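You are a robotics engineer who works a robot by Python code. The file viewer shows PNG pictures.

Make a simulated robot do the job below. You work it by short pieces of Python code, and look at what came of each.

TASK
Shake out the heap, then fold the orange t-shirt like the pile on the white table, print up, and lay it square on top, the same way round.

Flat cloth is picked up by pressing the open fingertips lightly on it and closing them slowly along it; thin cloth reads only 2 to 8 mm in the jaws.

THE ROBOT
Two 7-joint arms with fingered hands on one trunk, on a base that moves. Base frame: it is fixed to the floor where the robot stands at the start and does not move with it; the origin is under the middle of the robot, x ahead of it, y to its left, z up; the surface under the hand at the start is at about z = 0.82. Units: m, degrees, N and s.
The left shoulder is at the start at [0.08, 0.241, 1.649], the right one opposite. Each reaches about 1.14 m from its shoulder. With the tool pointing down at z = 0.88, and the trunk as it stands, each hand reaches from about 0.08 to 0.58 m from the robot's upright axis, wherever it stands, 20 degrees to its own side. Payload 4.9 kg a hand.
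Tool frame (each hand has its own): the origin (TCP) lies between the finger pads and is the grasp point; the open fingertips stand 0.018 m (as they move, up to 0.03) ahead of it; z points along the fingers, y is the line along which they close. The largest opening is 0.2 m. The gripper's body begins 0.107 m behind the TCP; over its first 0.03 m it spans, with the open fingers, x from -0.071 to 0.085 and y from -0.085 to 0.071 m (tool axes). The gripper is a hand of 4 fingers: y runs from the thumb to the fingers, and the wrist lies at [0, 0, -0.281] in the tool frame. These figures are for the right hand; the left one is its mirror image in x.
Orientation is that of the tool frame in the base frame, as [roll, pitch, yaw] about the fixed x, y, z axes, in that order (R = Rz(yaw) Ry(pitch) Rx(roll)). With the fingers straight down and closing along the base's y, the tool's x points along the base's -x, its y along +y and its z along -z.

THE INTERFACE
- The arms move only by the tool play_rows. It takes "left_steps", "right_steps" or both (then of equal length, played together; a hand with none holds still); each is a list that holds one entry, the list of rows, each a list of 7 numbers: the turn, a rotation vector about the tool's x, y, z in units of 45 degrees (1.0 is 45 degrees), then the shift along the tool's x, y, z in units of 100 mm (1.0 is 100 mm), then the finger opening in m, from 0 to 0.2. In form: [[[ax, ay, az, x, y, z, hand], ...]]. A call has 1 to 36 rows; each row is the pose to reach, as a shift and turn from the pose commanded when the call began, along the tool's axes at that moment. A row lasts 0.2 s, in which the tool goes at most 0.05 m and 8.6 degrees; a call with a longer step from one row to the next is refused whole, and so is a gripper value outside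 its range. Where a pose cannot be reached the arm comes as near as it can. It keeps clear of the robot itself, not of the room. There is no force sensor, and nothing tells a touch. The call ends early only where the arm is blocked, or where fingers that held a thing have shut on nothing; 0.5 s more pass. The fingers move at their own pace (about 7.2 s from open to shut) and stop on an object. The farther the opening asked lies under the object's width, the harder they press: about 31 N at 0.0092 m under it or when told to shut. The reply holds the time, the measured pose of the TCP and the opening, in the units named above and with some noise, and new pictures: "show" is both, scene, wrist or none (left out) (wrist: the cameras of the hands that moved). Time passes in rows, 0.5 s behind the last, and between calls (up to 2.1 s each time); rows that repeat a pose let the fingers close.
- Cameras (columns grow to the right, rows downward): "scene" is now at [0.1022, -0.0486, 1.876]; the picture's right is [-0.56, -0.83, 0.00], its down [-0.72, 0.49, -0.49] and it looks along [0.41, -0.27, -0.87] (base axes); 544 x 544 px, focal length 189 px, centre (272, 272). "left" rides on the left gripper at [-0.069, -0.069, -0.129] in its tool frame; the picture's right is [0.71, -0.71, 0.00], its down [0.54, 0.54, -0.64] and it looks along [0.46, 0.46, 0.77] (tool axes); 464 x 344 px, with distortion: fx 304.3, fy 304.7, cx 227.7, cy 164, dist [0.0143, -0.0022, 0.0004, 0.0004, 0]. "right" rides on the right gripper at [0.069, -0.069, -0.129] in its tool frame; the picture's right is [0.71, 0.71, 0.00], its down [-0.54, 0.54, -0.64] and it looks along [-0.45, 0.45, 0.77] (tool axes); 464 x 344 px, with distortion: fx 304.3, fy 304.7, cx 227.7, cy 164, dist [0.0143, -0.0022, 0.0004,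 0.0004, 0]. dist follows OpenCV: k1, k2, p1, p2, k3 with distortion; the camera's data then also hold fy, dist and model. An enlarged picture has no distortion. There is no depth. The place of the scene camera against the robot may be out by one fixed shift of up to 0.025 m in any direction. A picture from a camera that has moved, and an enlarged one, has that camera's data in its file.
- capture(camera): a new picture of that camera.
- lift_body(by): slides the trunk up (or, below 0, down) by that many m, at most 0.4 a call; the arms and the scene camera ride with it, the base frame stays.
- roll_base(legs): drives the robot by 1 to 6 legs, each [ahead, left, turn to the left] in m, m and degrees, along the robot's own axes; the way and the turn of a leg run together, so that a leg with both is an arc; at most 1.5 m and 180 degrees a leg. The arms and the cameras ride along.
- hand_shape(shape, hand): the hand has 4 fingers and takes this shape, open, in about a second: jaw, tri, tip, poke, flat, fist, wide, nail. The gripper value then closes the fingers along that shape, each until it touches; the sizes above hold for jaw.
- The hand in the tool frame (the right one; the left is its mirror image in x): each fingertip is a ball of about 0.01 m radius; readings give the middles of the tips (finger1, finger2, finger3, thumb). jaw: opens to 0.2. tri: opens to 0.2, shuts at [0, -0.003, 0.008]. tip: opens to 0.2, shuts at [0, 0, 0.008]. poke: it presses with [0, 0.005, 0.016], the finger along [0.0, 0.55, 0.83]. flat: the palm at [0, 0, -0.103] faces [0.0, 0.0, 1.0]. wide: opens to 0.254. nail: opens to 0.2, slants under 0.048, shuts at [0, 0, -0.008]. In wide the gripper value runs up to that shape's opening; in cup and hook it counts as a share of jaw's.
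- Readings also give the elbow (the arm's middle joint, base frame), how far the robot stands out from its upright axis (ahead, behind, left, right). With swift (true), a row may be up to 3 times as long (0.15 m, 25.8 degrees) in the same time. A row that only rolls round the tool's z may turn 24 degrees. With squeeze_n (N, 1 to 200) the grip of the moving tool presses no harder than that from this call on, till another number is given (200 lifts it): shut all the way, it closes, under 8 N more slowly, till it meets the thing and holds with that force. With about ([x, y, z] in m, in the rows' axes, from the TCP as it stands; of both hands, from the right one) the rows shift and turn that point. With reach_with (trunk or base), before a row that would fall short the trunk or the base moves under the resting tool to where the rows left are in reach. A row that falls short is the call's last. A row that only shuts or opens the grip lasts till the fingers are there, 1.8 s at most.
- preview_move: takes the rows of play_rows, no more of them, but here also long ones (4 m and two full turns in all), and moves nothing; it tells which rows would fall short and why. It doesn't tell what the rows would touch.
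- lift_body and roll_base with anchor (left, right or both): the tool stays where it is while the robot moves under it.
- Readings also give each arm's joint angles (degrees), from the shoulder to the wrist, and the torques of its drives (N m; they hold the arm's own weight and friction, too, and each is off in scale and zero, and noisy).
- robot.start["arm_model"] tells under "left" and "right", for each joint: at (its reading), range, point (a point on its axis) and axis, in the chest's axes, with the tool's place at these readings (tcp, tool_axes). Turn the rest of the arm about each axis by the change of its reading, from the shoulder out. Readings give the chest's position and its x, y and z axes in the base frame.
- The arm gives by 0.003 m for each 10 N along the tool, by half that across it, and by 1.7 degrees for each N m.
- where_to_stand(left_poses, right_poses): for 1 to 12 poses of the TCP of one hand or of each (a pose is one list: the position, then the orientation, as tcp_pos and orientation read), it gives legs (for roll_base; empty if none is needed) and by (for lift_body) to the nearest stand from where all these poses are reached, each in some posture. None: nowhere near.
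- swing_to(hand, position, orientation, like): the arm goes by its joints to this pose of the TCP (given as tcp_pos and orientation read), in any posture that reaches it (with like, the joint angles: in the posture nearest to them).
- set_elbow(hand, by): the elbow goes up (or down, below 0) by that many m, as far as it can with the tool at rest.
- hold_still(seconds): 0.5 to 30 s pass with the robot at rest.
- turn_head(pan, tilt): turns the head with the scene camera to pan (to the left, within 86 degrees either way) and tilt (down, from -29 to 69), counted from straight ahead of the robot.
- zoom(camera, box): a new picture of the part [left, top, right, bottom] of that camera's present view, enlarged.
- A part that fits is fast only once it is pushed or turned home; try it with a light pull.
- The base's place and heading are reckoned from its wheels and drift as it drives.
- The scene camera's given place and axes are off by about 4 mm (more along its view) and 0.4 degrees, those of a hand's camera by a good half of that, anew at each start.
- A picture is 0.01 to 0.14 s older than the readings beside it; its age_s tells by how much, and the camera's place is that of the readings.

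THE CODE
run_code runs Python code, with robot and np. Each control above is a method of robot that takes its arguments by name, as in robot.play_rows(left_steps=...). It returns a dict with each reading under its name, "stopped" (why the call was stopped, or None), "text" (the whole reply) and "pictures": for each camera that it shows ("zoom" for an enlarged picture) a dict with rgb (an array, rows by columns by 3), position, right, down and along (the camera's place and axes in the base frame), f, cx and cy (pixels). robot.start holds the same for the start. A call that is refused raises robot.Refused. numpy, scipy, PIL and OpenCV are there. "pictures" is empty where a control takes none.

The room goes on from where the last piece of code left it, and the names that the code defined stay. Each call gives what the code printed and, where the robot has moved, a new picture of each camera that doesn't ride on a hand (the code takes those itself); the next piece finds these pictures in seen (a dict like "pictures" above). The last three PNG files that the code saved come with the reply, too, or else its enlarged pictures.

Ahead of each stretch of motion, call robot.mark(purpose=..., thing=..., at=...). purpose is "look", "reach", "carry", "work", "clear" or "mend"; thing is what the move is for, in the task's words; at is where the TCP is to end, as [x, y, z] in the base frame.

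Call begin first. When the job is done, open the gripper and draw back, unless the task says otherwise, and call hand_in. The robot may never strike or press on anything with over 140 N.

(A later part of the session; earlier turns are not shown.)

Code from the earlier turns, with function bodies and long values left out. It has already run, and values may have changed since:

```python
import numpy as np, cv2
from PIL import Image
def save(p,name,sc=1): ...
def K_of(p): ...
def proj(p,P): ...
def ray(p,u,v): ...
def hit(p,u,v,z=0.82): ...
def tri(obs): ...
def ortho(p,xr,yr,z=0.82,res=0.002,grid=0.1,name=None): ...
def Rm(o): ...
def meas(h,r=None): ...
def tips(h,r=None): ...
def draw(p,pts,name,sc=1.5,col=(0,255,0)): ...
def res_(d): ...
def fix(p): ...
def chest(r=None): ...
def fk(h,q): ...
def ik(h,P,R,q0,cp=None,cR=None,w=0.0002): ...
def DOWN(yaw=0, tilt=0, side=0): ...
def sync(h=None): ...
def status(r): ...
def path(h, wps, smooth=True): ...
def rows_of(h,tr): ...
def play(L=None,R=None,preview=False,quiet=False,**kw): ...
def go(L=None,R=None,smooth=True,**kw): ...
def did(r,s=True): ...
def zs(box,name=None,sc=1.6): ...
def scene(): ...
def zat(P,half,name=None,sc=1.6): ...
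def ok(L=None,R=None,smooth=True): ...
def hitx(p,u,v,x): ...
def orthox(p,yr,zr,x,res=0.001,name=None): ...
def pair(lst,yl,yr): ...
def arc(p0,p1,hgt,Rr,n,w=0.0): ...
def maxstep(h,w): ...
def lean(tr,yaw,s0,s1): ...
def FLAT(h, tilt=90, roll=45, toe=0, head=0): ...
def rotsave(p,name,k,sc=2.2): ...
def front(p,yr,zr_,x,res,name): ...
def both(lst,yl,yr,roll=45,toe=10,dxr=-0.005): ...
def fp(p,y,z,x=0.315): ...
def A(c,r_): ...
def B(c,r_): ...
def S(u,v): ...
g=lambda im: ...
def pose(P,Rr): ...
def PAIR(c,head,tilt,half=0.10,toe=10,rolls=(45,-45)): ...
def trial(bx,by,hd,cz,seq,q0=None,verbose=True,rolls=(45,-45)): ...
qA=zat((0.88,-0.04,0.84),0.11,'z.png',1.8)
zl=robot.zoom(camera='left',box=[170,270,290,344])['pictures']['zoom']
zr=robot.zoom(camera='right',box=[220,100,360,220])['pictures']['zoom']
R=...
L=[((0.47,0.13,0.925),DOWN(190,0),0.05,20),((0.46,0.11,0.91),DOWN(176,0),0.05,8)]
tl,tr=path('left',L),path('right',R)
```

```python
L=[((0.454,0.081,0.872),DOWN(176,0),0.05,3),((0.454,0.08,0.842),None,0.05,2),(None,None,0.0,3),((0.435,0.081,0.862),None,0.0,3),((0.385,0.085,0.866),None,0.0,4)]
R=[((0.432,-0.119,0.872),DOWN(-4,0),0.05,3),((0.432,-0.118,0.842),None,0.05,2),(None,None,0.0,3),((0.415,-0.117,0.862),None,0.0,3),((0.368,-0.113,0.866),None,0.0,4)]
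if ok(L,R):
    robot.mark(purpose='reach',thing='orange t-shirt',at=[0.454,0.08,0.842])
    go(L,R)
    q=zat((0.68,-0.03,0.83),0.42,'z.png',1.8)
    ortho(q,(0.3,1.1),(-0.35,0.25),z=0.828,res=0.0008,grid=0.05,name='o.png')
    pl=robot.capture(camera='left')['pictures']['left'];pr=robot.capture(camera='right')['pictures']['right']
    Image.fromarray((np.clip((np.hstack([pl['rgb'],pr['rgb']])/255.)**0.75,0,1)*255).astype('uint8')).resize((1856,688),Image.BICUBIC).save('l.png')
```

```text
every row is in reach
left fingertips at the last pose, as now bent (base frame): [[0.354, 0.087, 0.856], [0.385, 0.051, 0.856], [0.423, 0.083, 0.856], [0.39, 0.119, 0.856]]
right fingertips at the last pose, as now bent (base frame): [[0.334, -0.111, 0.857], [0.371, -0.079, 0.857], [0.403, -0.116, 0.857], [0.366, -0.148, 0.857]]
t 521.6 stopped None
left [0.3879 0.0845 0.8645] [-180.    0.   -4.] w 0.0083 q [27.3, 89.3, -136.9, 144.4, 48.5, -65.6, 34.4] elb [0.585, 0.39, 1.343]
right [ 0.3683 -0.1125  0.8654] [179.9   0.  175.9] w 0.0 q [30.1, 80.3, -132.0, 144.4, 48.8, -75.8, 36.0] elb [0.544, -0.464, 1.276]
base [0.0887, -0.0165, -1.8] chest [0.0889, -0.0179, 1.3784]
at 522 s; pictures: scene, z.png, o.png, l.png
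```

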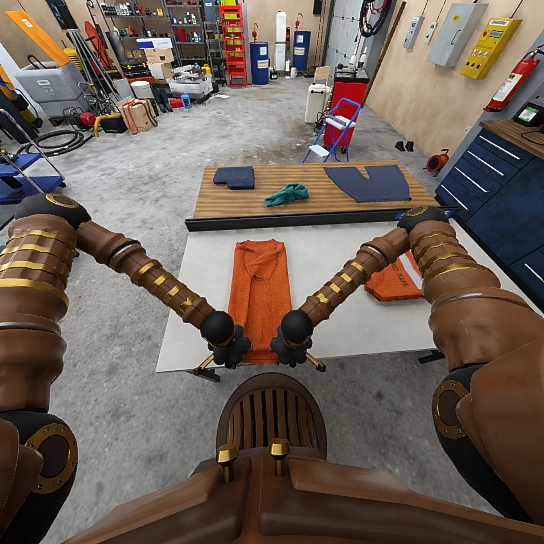

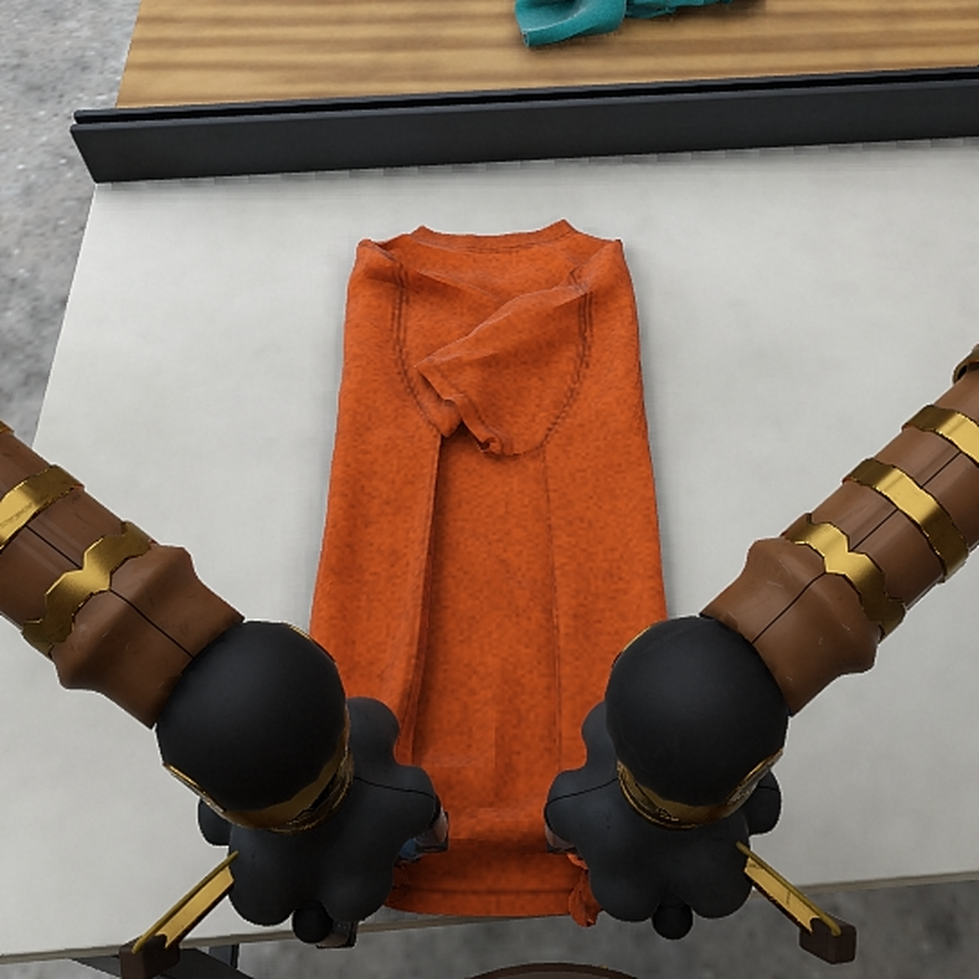

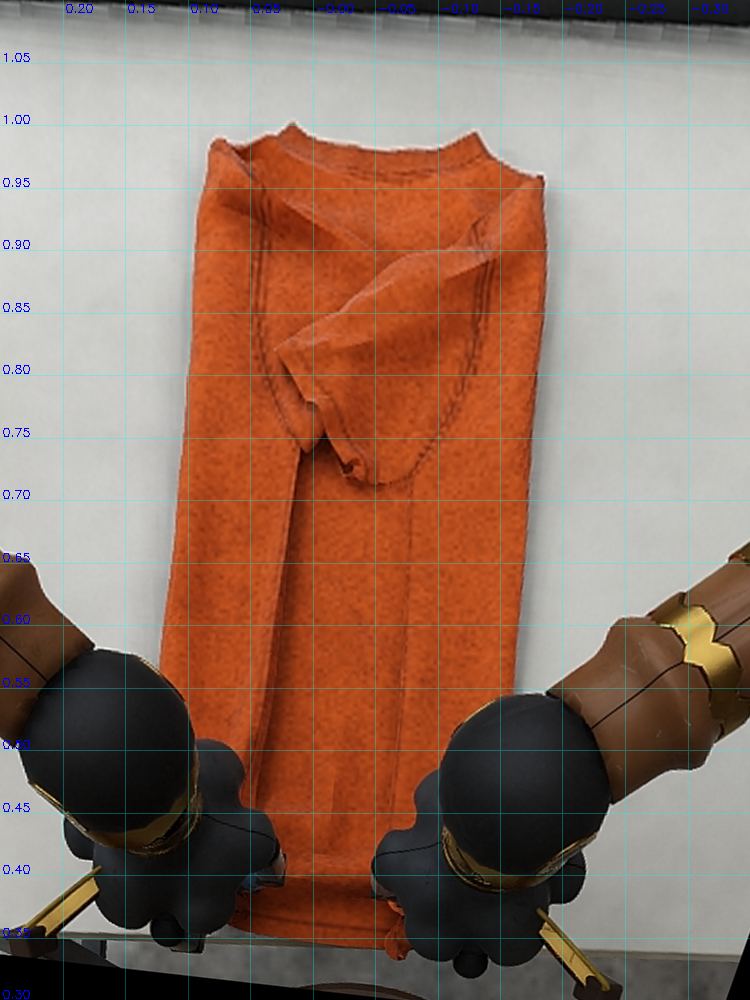

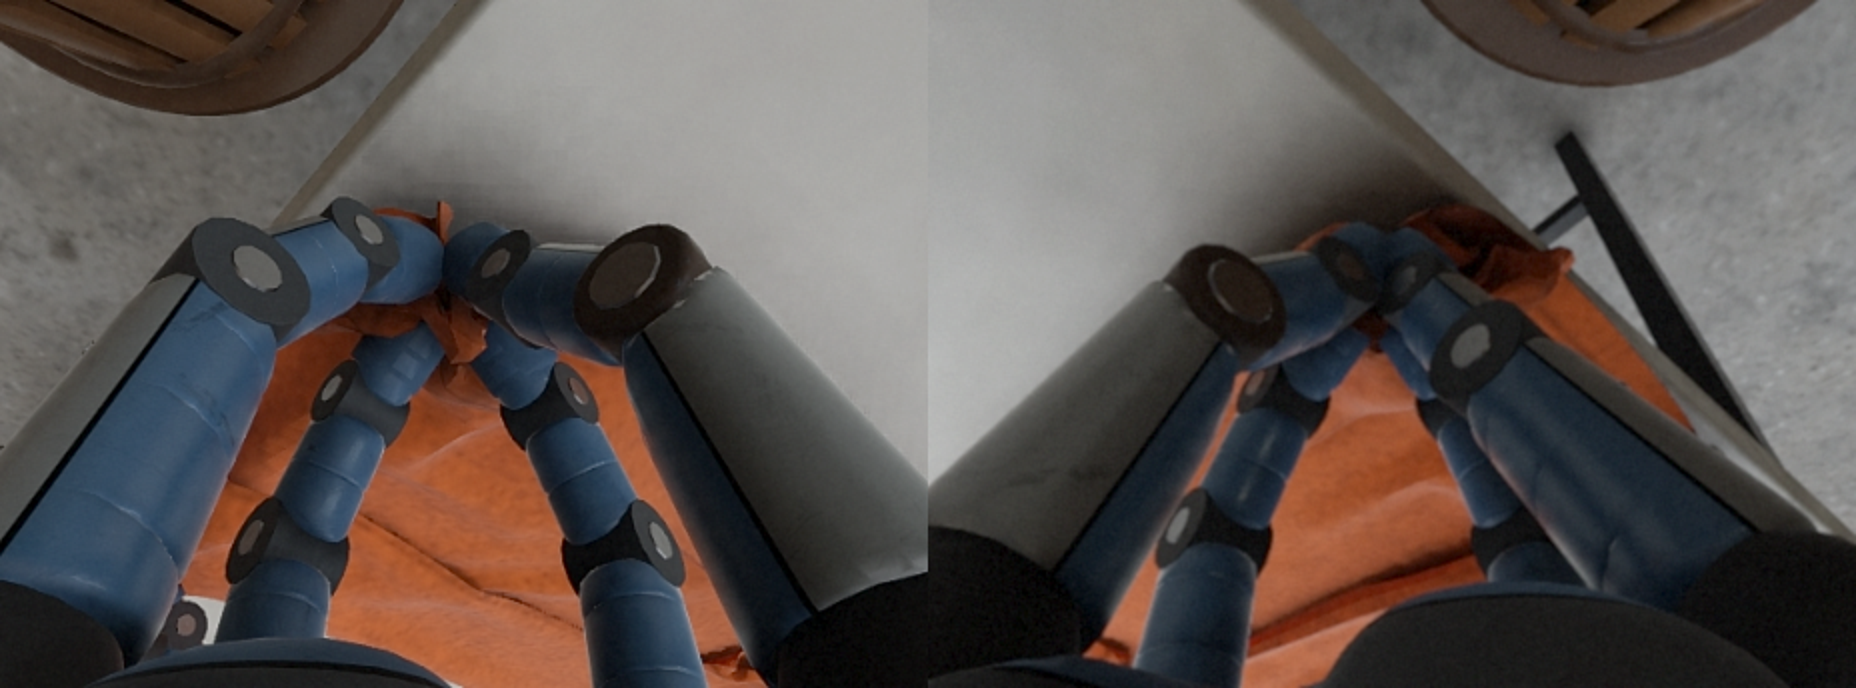

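```python
def seq2(lst):
    L=[((x+0.008,yc+0.0985,z),DOWN(176,t),w,n) for x,yc,z,t,w,n in lst];R=[((x-0.008,yc-0.0985,z),DOWN(-4,t),w,n) for x,yc,z,t,w,n in lst];return L,R
L,R=seq2([(0.45,-0.017,0.955,-14,0.0,4),(0.56,-0.022,1.04,-20,0.0,4),(0.68,-0.028,1.07,-20,0.0,4),(0.83,-0.038,1.005,-15,0.0,4),(0.92,-0.044,0.89,-8,0.0,5)])
print(maxstep('left',L),maxstep('right',R));print(ok(L,R))
```

```text
0.044988234350642954 0.044988234350642954
every row is in reach
left fingertips at the last pose, as now bent (base frame): [[0.916, 0.053, 0.883], [0.93, 0.039, 0.884], [0.946, 0.053, 0.883], [0.93, 0.064, 0.881]]
right fingertips at the last pose, as now bent (base frame): [[0.905, -0.139, 0.88], [0.917, -0.125, 0.881], [0.928, -0.144, 0.883], [0.911, -0.15, 0.881]]
True
at 522 s; pictures: scene
```

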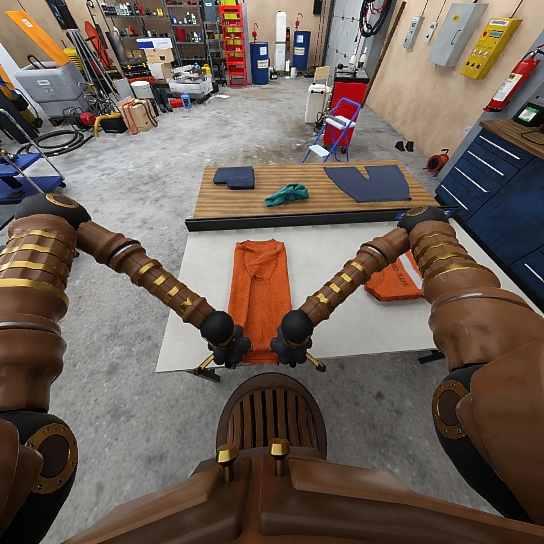

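```python
robot.mark(purpose='work',thing='orange t-shirt',at=[0.928,0.054,0.89])
go(L[:3],R[:3])
q=zat((0.66,-0.03,0.93),0.33,'z.png',1.8)
pl=robot.capture(camera='left')['pictures']['left'];pr=robot.capture(camera='right')['pictures']['right']
Image.fromarray((np.clip((np.hstack([pl['rgb'],pr['rgb']])/255.)**0.75,0,1)*255).astype('uint8')).resize((1856,688),Image.BICUBIC).save('l.png')
```

```text
t 525.4 stopped None
left [0.6905 0.0704 1.0681] [178.5  19.8  -4.3] w 0.0083 q [30.4, 105.5, -111.2, 97.8, 121.5, -77.2, -36.2] elb [0.57, 0.397, 1.485]
right [ 0.6724 -0.1262  1.0692] [-178.4  -19.9  175.6] w 0.0 q [31.8, 97.3, -102.2, 99.3, 113.0, -85.9, -24.0] elb [0.551, -0.472, 1.427]
base [0.0888, -0.0165, -1.8] chest [0.0911, -0.018, 1.3792]
at 525 s; pictures: scene, z.png, l.png
```

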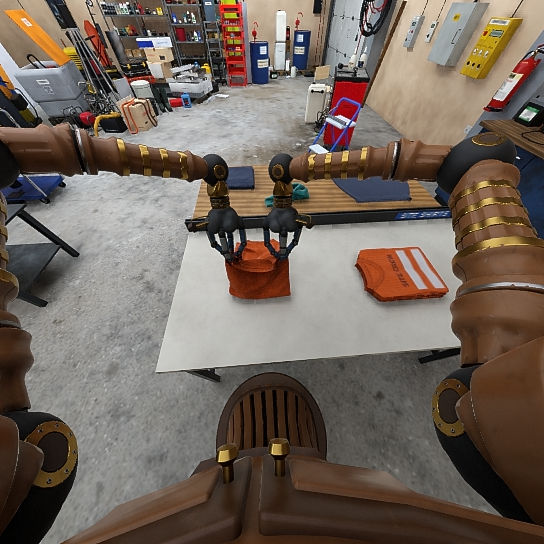

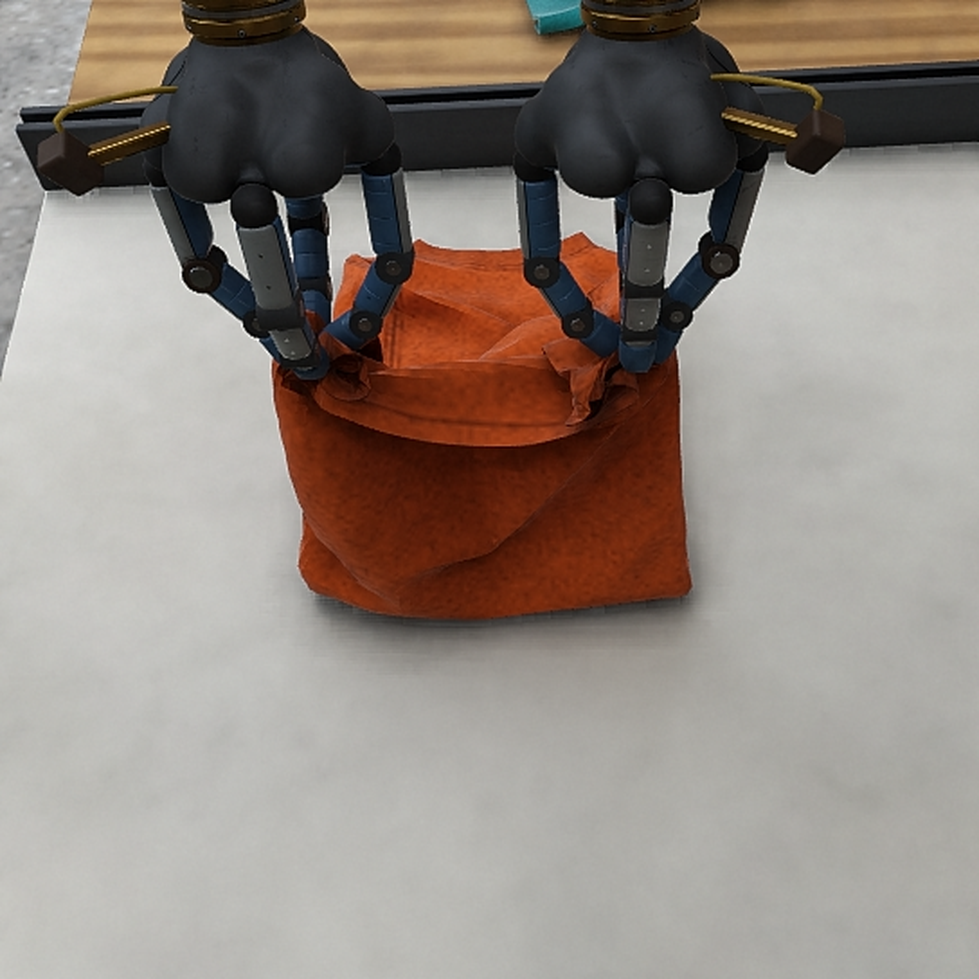

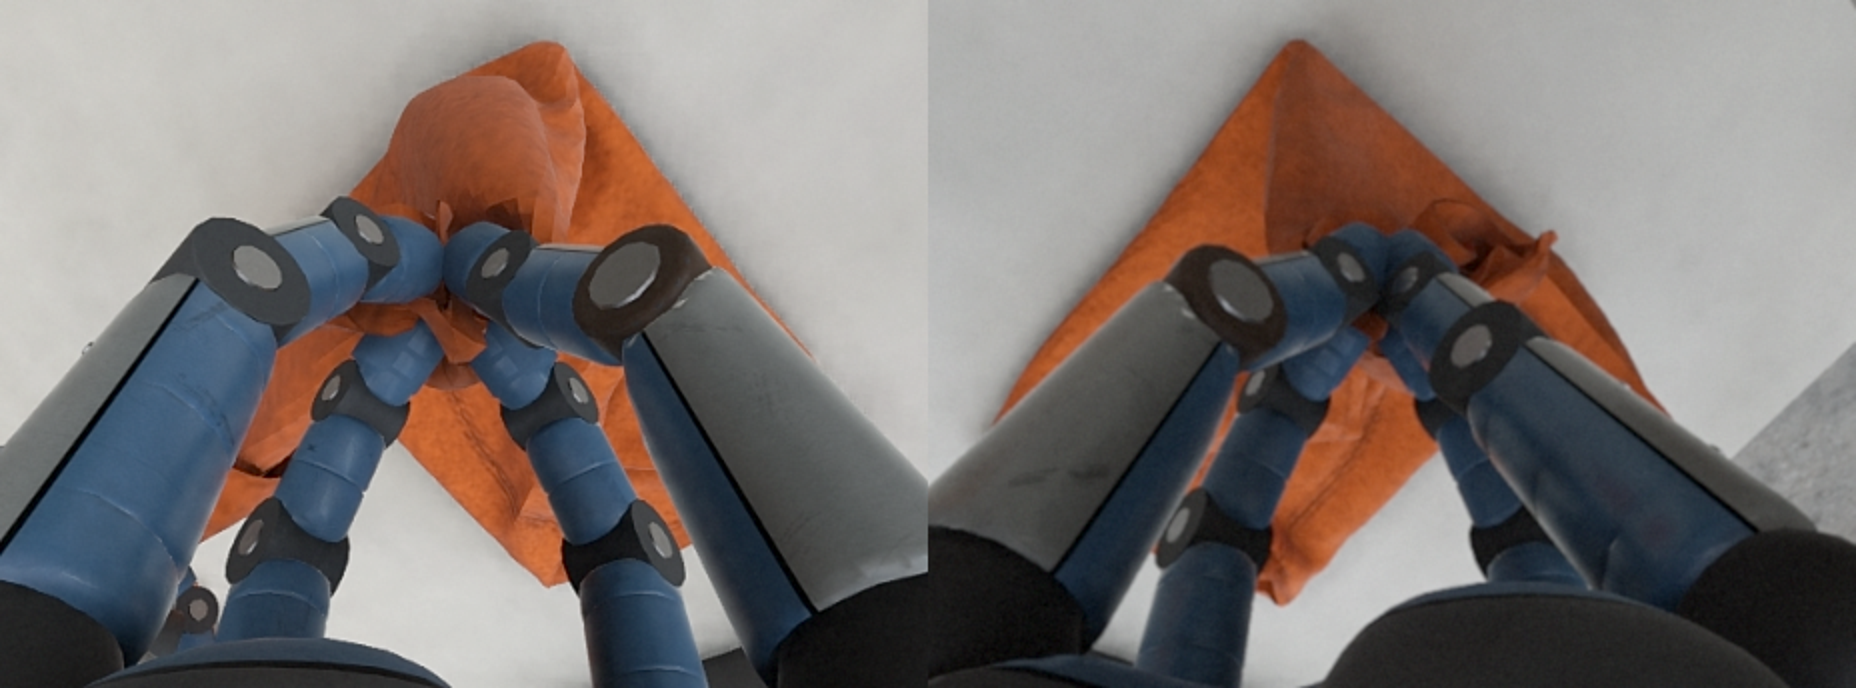

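```python
go(L[3:],R[3:])
q=zat((0.8,-0.04,0.85),0.27,'z.png',1.8)
ortho(q,(0.58,1.08),(-0.28,0.2),z=0.84,res=0.0006,grid=0.025,name='o.png')
pl=robot.capture(camera='left')['pictures']['left'];pr=robot.capture(camera='right')['pictures']['right']
Image.fromarray((np.clip((np.hstack([pl['rgb'],pr['rgb']])/255.)**0.75,0,1)*255).astype('uint8')).resize((1856,688),Image.BICUBIC).save('l.png')
```

```text
t 528.3 stopped None
left [0.9318 0.0546 0.8884] [179.6   7.8  -4. ] w 0.0083 q [7.7, 83.8, -115.9, 40.5, 110.3, -74.9, -62.5] elb [0.614, 0.231, 1.312]
right [ 0.9133 -0.1427  0.8894] [-179.6   -8.   175.8] w 0.0 q [11.9, 81.9, -108.6, 46.7, 101.3, -77.3, -53.6] elb [0.595, -0.325, 1.303]
base [0.0888, -0.0165, -1.8] chest [0.0925, -0.0181, 1.3787]
at 528 s; pictures: scene, z.png, o.png, l.png
```

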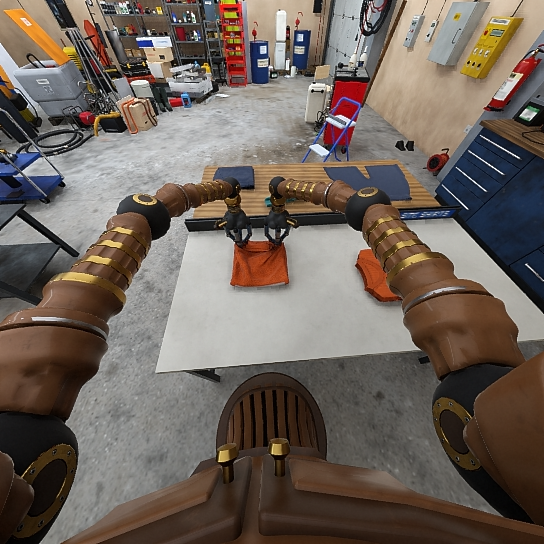

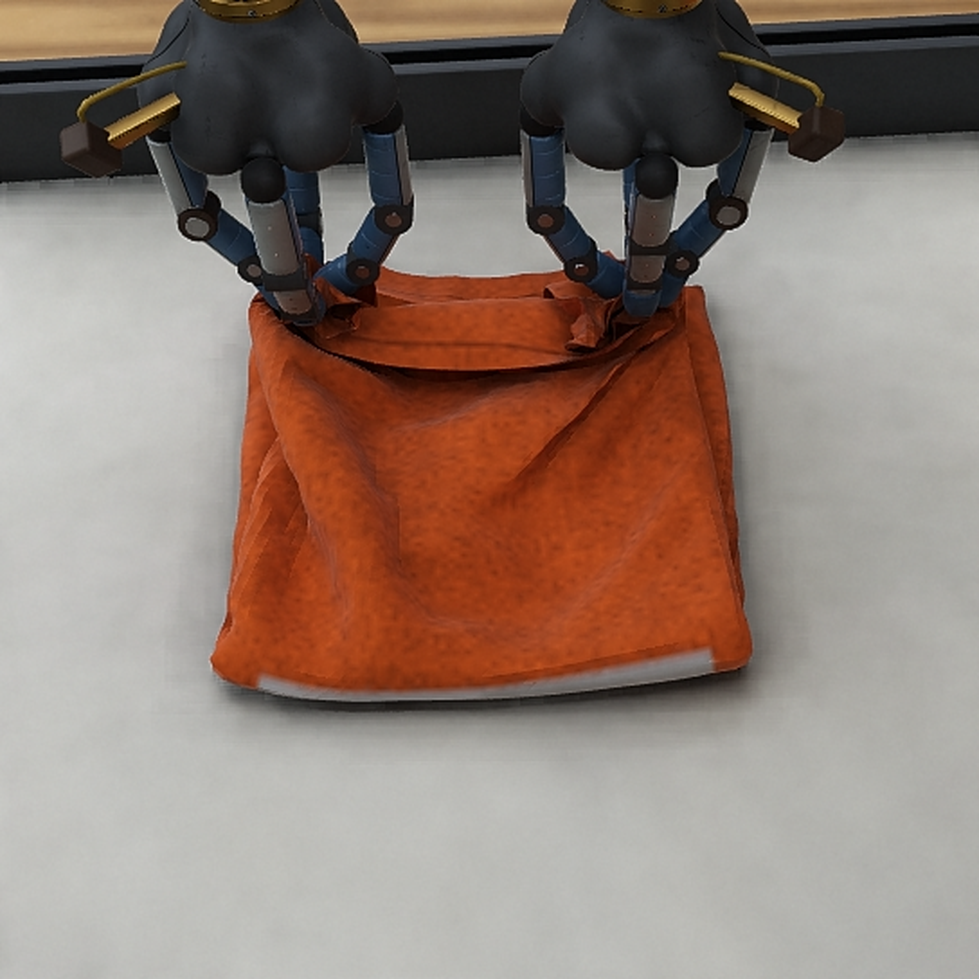

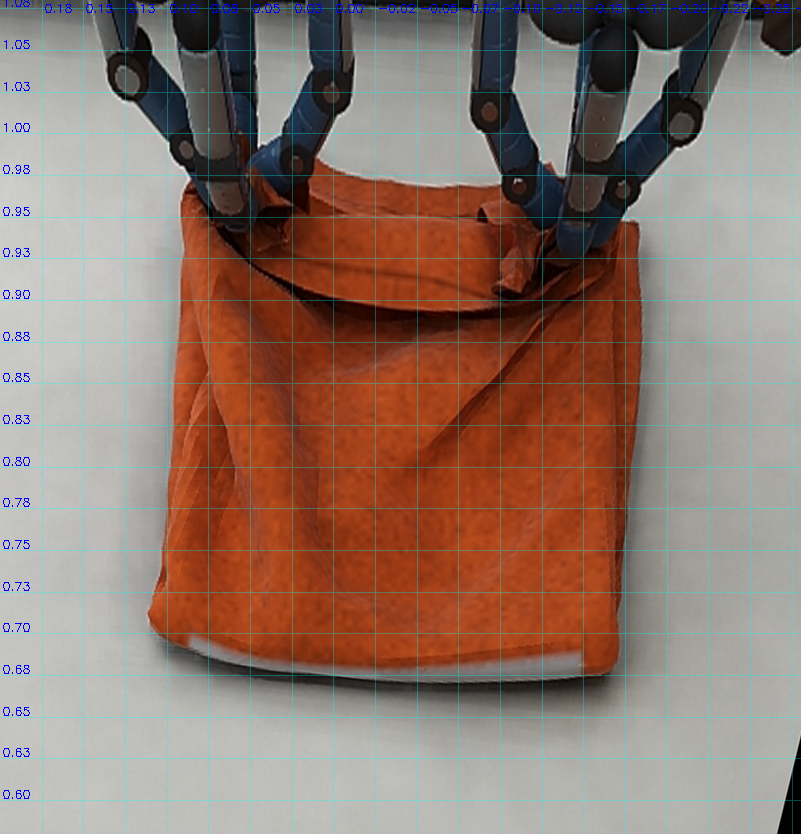

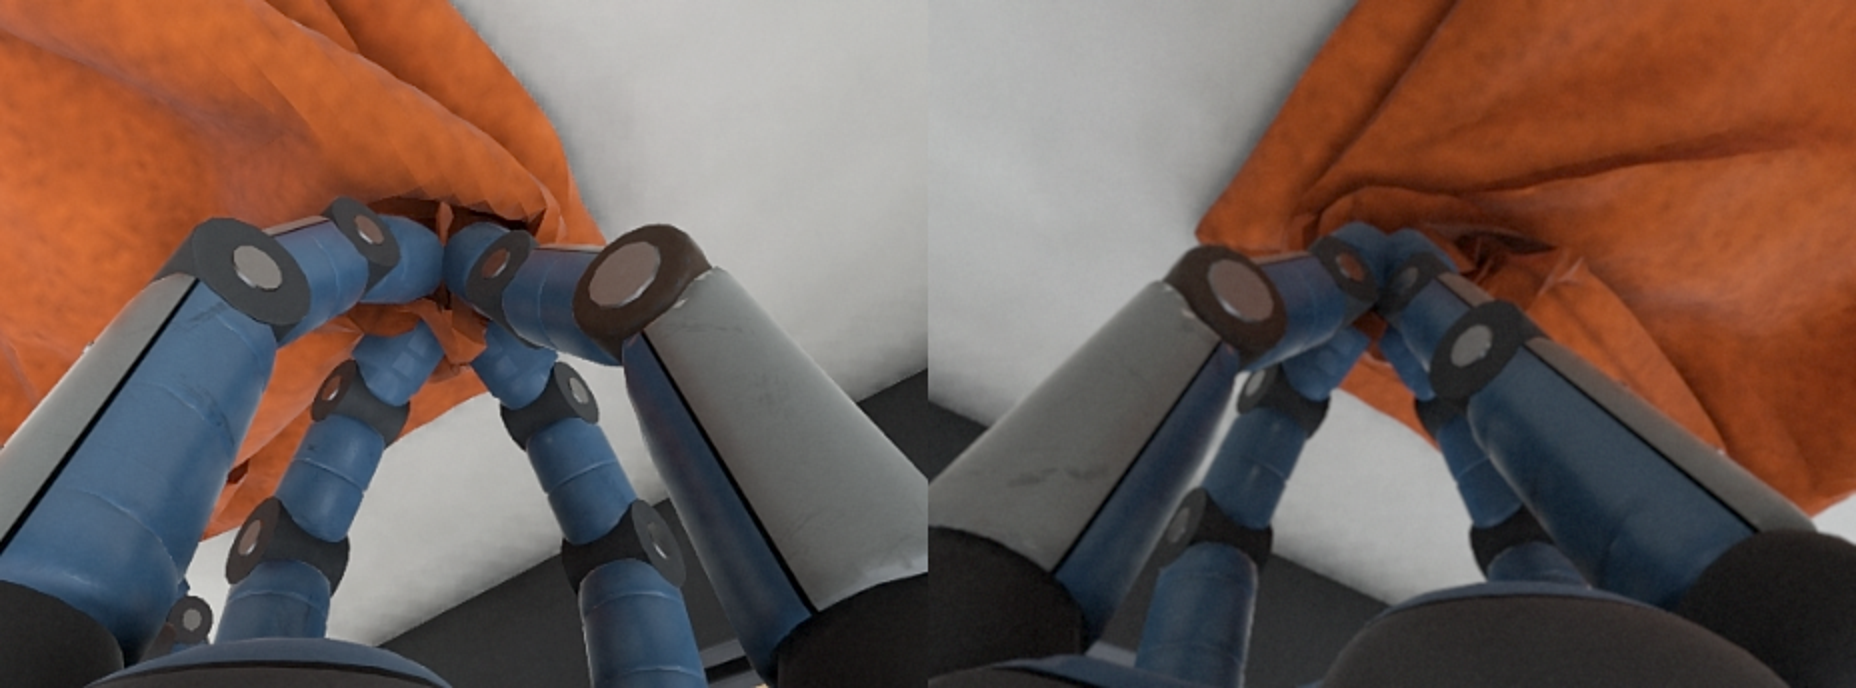

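```python
def seq2(lst,dx=0.002):
    L=[((x+dx,yc+0.0985,z),DOWN(176,t),w,n) for x,yc,z,t,w,n in lst];R=[((x-dx,yc-0.0985,z),DOWN(-4,t),w,n) for x,yc,z,t,w,n in lst];return L,R
L,R=seq2([(0.83,-0.038,0.985,-14,0.0,4),(0.68,-0.028,1.055,-20,0.0,5),(0.79,-0.034,0.975,-22,0.0,5),(0.853,-0.039,0.885,-22,0.0,4)])
print(maxstep('left',L),maxstep('right',R))
if ok(L,R):
    robot.mark(purpose='mend',thing='orange t-shirt',at=[0.855,0.06,0.885])
    go(L,R)
    q=zat((0.8,-0.04,0.85),0.27,'z.png',1.8)
    ortho(q,(0.58,1.08),(-0.28,0.2),z=0.836,res=0.0006,grid=0.025,name='o.png')
    pl=robot.capture(camera='left')['pictures']['left'];pr=robot.capture(camera='right')['pictures']['right']
    Image.fromarray((np.clip((np.hstack([pl['rgb'],pr['rgb']])/255.)**0.75,0,1)*255).astype('uint8')).resize((1856,688),Image.BICUBIC).save('l.png')
```

```text
0.0436585126867692 0.04351359272322298
every row is in reach
left fingertips at the last pose, as now bent (base frame): [[0.842, 0.058, 0.882], [0.856, 0.044, 0.879], [0.871, 0.058, 0.874], [0.855, 0.069, 0.876]]
right fingertips at the last pose, as now bent (base frame): [[0.842, -0.133, 0.877], [0.855, -0.12, 0.875], [0.865, -0.139, 0.874], [0.848, -0.145, 0.877]]
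t 532.6 stopped None
left [0.8584 0.0596 0.8841] [178.3  22.1  -4.2] w 0.0083 q [8.1, 82.0, -116.2, 40.4, 117.0, -85.8, -64.0] elb [0.612, 0.234, 1.3]
right [ 0.8517 -0.1377  0.8855] [-178.4  -21.9  175.5] w 0.0 q [9.3, 79.0, -106.6, 41.2, 106.3, -89.6, -56.7] elb [0.5931, -0.304, 1.283]
base [0.0888, -0.0165, -1.8] chest [0.0918, -0.018, 1.3798]
at 533 s; pictures: scene, z.png, o.png, l.png
```

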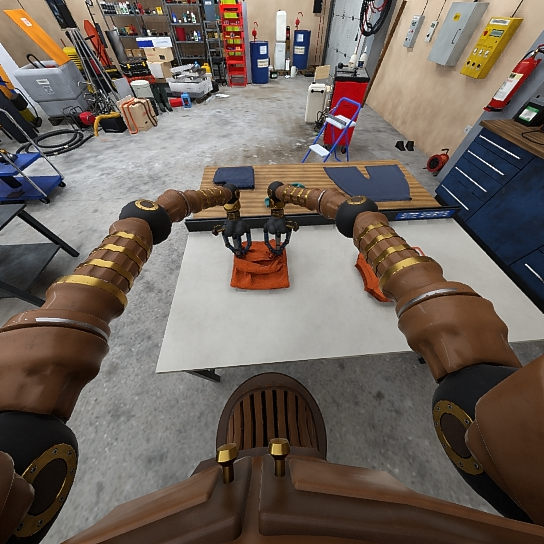

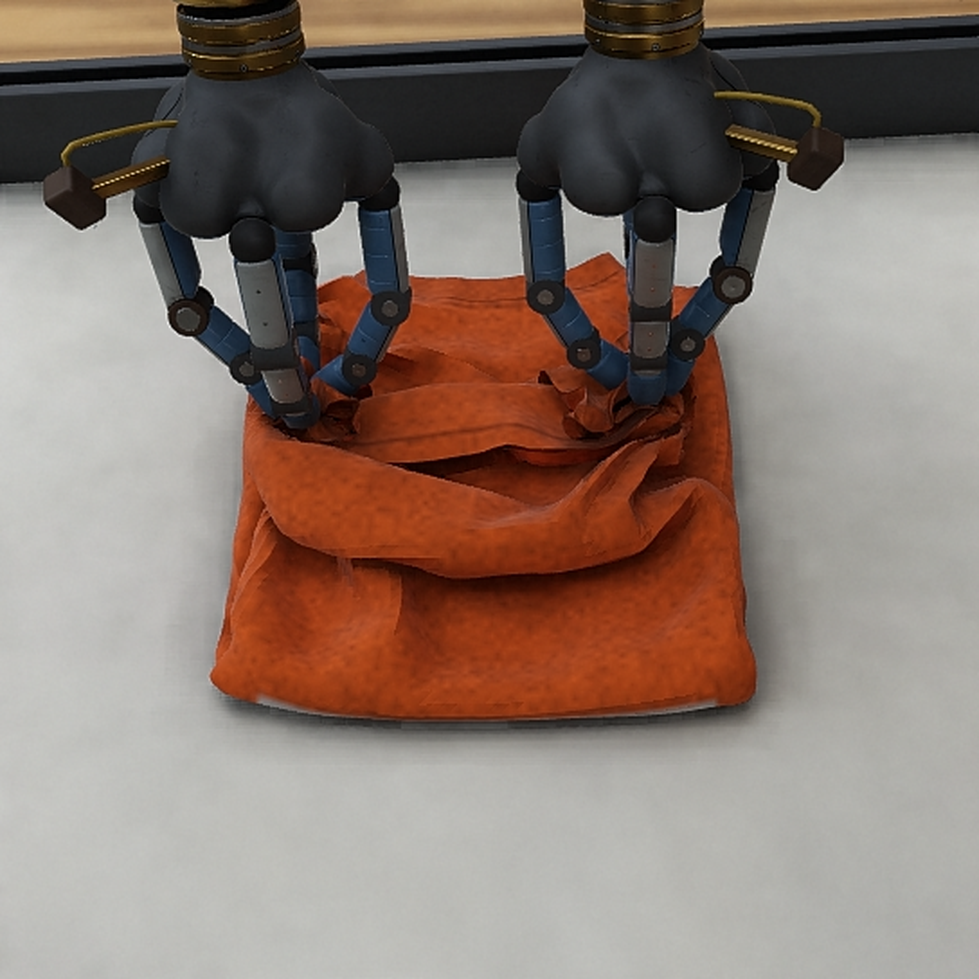

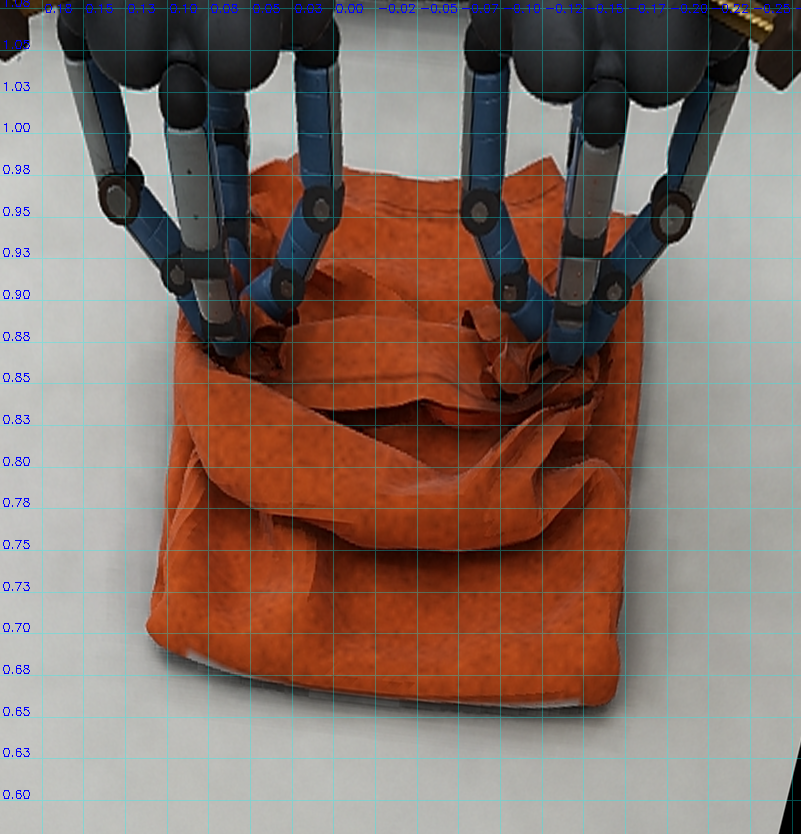

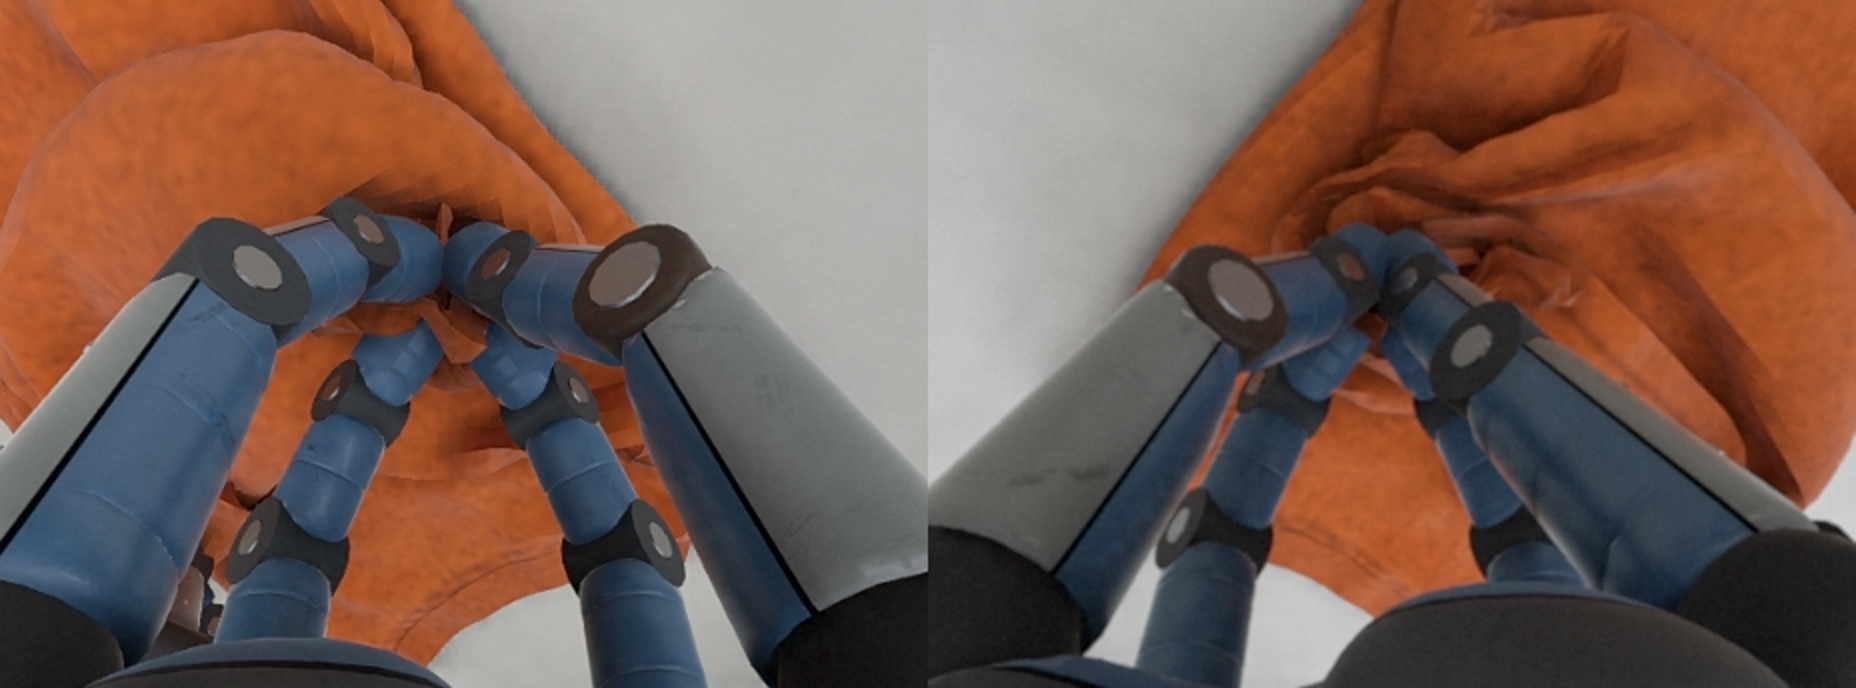

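```python
L,R=seq2([(0.79,-0.035,0.985,-20,0.0,3),(0.68,-0.028,1.06,-20,0.0,4),(0.57,-0.022,1.045,-20,0.0,4),(0.68,-0.028,1.07,-20,0.0,4),(0.81,-0.036,1.0,-20,0.0,4),(0.88,-0.042,0.888,-18,0.0,5)],dx=0.0)
print(maxstep('left',L),maxstep('right',R))
if ok(L,R):
    robot.mark(purpose='mend',thing='orange t-shirt',at=[0.88,0.056,0.888])
    go(L,R)
    q=zat((0.8,-0.04,0.85),0.27,'z.png',1.8)
    ortho(q,(0.58,1.08),(-0.28,0.2),z=0.836,res=0.0006,grid=0.025,name='o.png')
    pl=robot.capture(camera='left')['pictures']['left'];pr=robot.capture(camera='right')['pictures']['right']
    Image.fromarray((np.clip((np.hstack([pl['rgb'],pr['rgb']])/255.)**0.75,0,1)*255).astype('uint8')).resize((1856,688),Image.BICUBIC).save('l.png')
```

```text
0.04306589202376233 0.042308466442500525
every row is in reach
left fingertips at the last pose, as now bent (base frame): [[0.867, 0.055, 0.884], [0.881, 0.042, 0.882], [0.897, 0.054, 0.878], [0.881, 0.066, 0.879]]
right fingertips at the last pose, as now bent (base frame): [[0.871, -0.136, 0.879], [0.885, -0.123, 0.878], [0.895, -0.142, 0.878], [0.877, -0.148, 0.879]]
t 539.1 stopped None
left [0.8825 0.0566 0.8867] [178.9  17.9  -4.1] w 0.0083 q [7.2, 83.1, -117.3, 39.5, 116.5, -82.7, -64.2] elb [0.613, 0.228, 1.306]
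right [ 0.8803 -0.1402  0.8879] [-178.4  -17.9  175.9] w 0.0 q [7.8, 79.6, -106.4, 37.9, 104.6, -87.4, -58.6] elb [0.595, -0.293, 1.286]
base [0.0888, -0.0165, -1.8] chest [0.0924, -0.018, 1.3784]
at 539 s; pictures: scene, z.png, o.png, l.png
```

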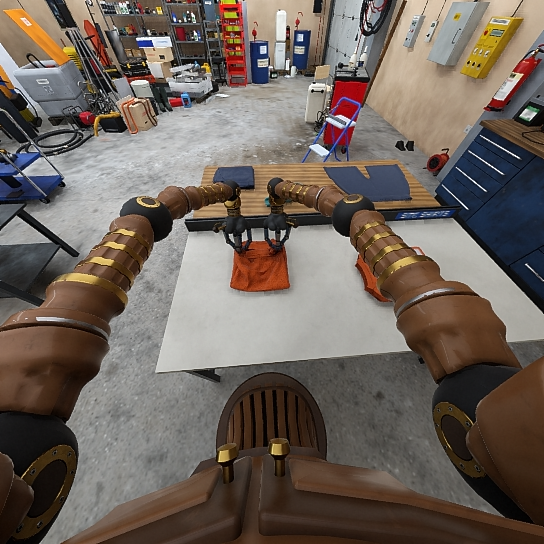

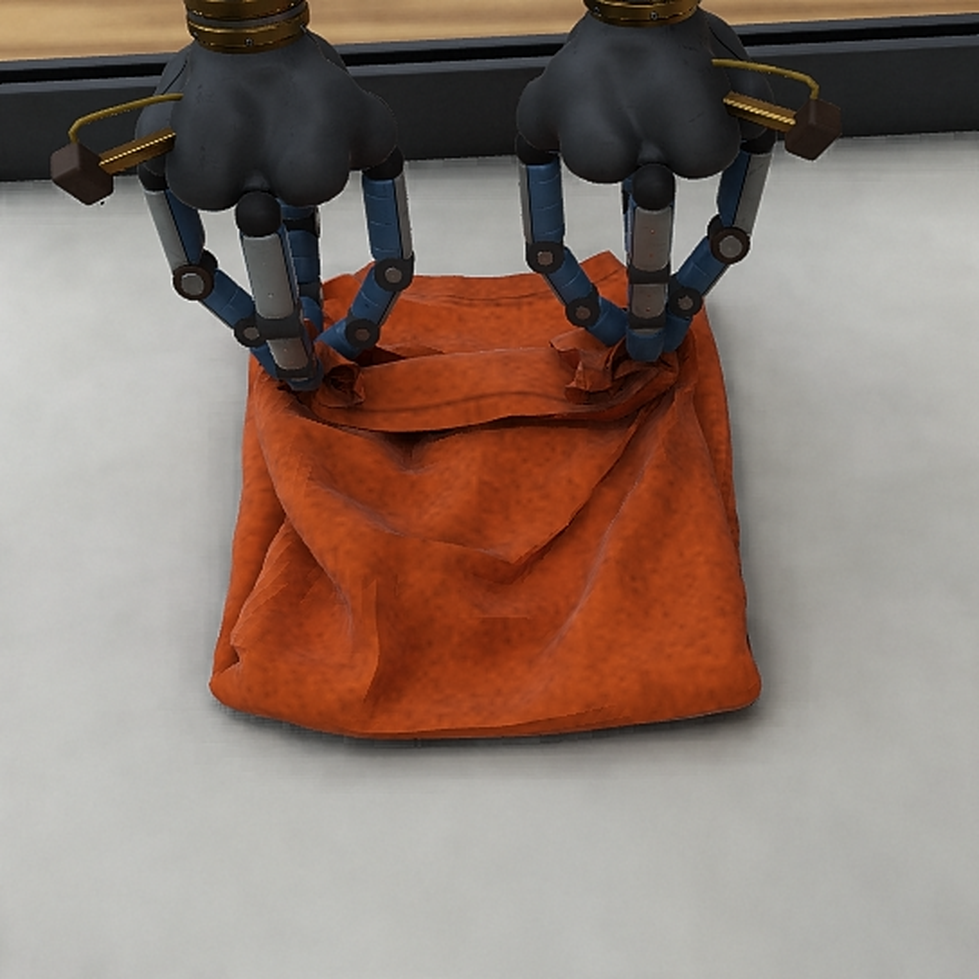

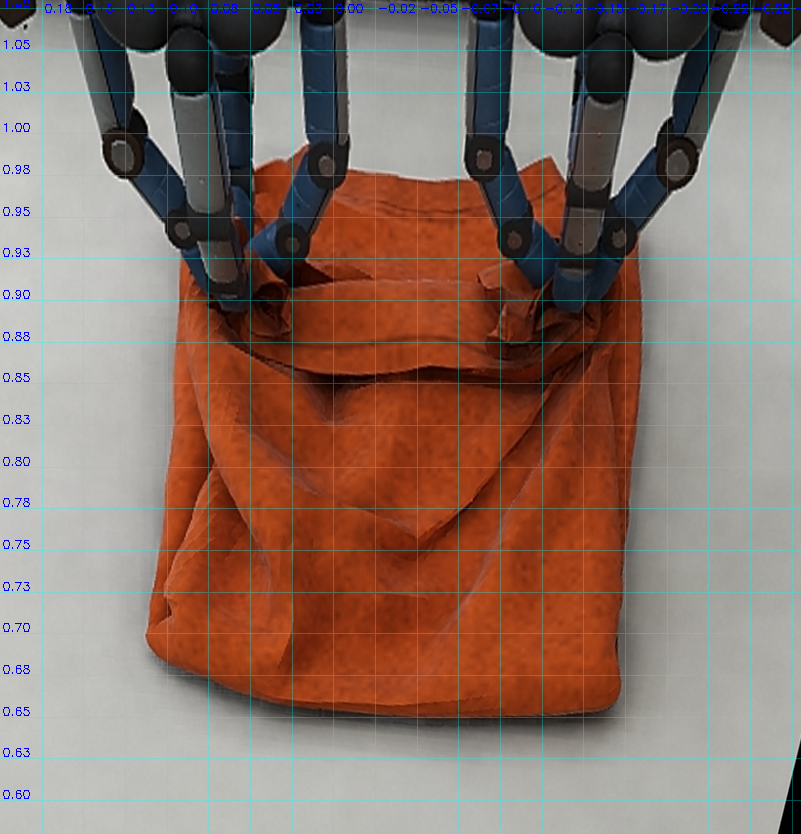

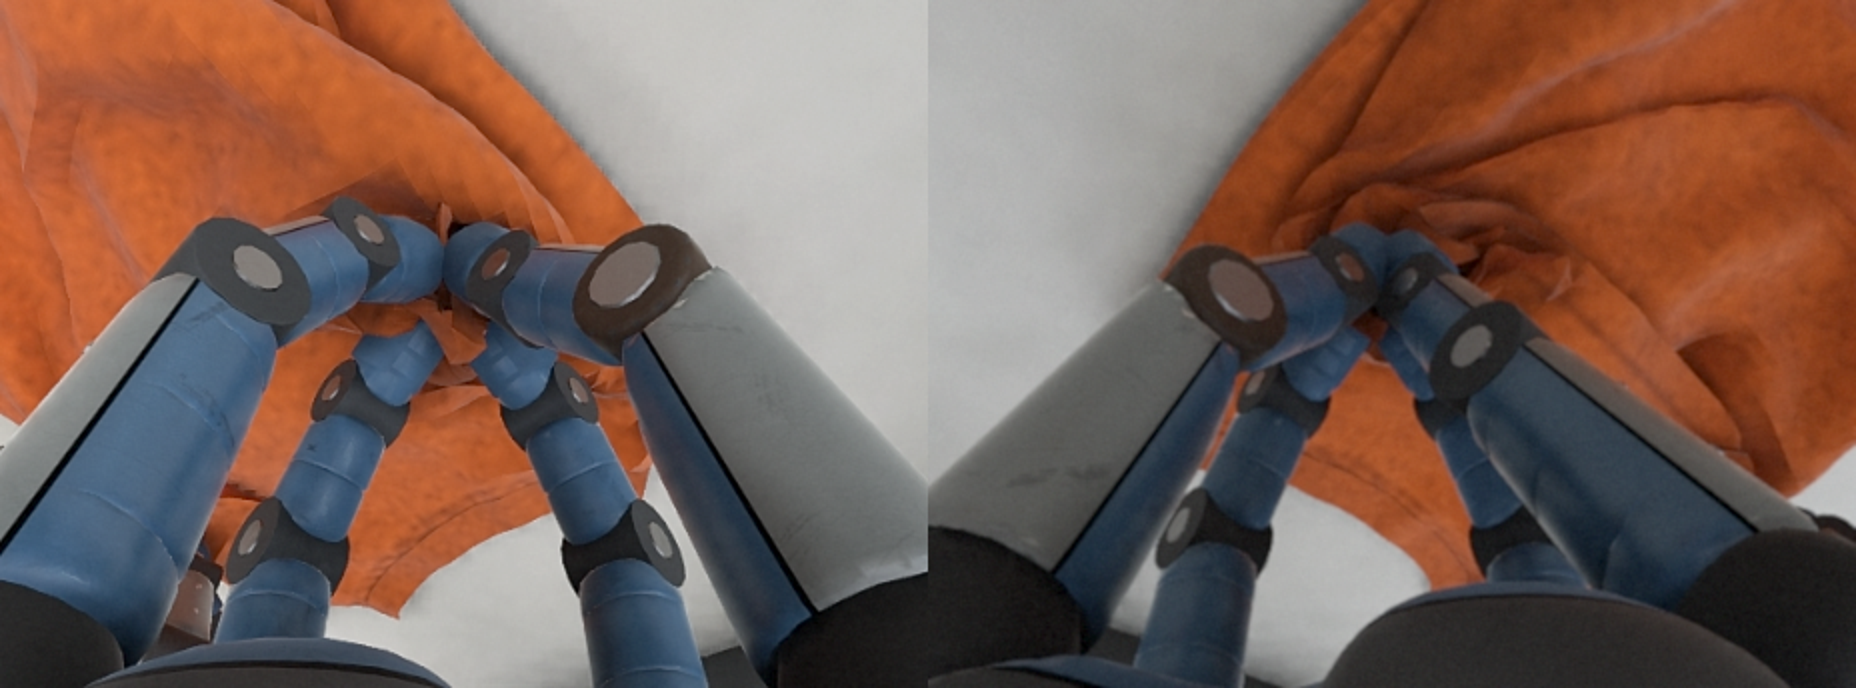

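```python
L,R=seq2([(0.888,-0.042,0.878,-18,0.0,2),(0.903,-0.043,0.882,-18,0.035,3),(0.905,-0.043,0.93,-10,0.04,3)],dx=0.0)
L+=[((0.85,0.12,0.96),DOWN(176,0),0.04,4)];R+=[((0.85,-0.21,0.96),DOWN(-4,0),0.04,4)]
if ok(L,R):
    robot.mark(purpose='clear',thing='orange t-shirt',at=[0.85,0.12,0.96])
    go(L,R)
    q=zat((0.82,-0.04,0.85),0.23,'z.png',1.8)
    ortho(q,(0.58,1.08),(-0.28,0.2),z=0.84,res=0.0006,grid=0.025,name='o.png')
    pl=robot.capture(camera='left')['pictures']['left'];pr=robot.capture(camera='right')['pictures']['right']
    Image.fromarray((np.clip((np.hstack([pl['rgb'],pr['rgb']])/255.)**0.75,0,1)*255).astype('uint8')).resize((1856,688),Image.BICUBIC).save('l.png')
```

```text
left hand would fall short: row 5 (row 5: the arm is stretched; short by 0.004 m and 0.0 degrees; another posture of the arm reaches the last pose; with reach_with the robot looks for a place from which the rows are in reach)
right hand would fall short: row 5 (row 5: the arm is stretched; short by 0.005 m and 0.0 degrees; another posture of the arm reaches the last pose; with reach_with the robot looks for a place from which the rows are in reach)
left fingertips at the last pose, as now bent (base frame): [[0.838, 0.118, 0.951], [0.853, 0.105, 0.954], [0.869, 0.118, 0.955], [0.853, 0.129, 0.951]]
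right fingertips at the last pose, as now bent (base frame): [[0.844, -0.206, 0.949], [0.857, -0.193, 0.952], [0.867, -0.211, 0.955], [0.85, -0.217, 0.951]]
at 539 s; pictures: scene
```

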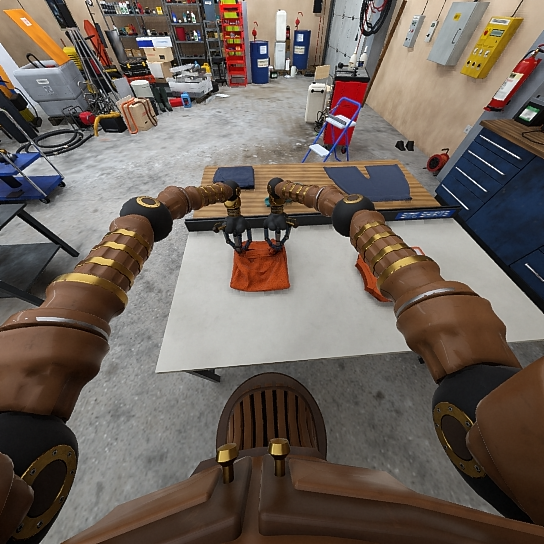

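```python
L,R=seq2([(0.886,-0.042,0.879,-16,0.0,2),(0.90,-0.043,0.882,-13,0.035,3),(0.90,-0.043,0.93,-7,0.04,3)],dx=0.0)
L+=[((0.85,0.12,0.96),DOWN(176,0),0.04,4)];R+=[((0.85,-0.21,0.96),DOWN(-4,0),0.04,4)]
if ok(L,R):
    robot.mark(purpose='clear',thing='orange t-shirt',at=[0.85,0.12,0.96])
    go(L,R)
    q=zat((0.82,-0.04,0.85),0.23,'z.png',1.8)
    ortho(q,(0.58,1.08),(-0.28,0.2),z=0.84,res=0.0006,grid=0.025,name='o.png')
    pl=robot.capture(camera='left')['pictures']['left'];pr=robot.capture(camera='right')['pictures']['right']
    Image.fromarray((np.clip((np.hstack([pl['rgb'],pr['rgb']])/255.)**0.75,0,1)*255).astype('uint8')).resize((1856,688),Image.BICUBIC).save('l.png')
```

```text
every row is in reach
left fingertips at the last pose, as now bent (base frame): [[0.838, 0.118, 0.951], [0.853, 0.105, 0.954], [0.869, 0.118, 0.955], [0.853, 0.129, 0.951]]
right fingertips at the last pose, as now bent (base frame): [[0.844, -0.206, 0.949], [0.857, -0.193, 0.952], [0.867, -0.211, 0.955], [0.85, -0.217, 0.951]]
t 542.7 stopped None
left [0.8522 0.1197 0.9602] [ 1.799e+02 -1.000e-01 -4.100e+00] w 0.0387 q [27.3, 100.2, -121.2, 84.0, 105.0, -60.4, -42.5] elb [0.585, 0.3821, 1.438]
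right [ 0.8489 -0.2099  0.96  ] [-179.8    0.   176.1] w 0.0395 q [31.3, 93.1, -111.4, 83.0, 95.6, -69.1, -37.5] elb [0.554, -0.471, 1.388]
base [0.0887, -0.0165, -1.8] chest [0.0918, -0.0181, 1.3791]
at 543 s; pictures: scene, z.png, o.png, l.png
```

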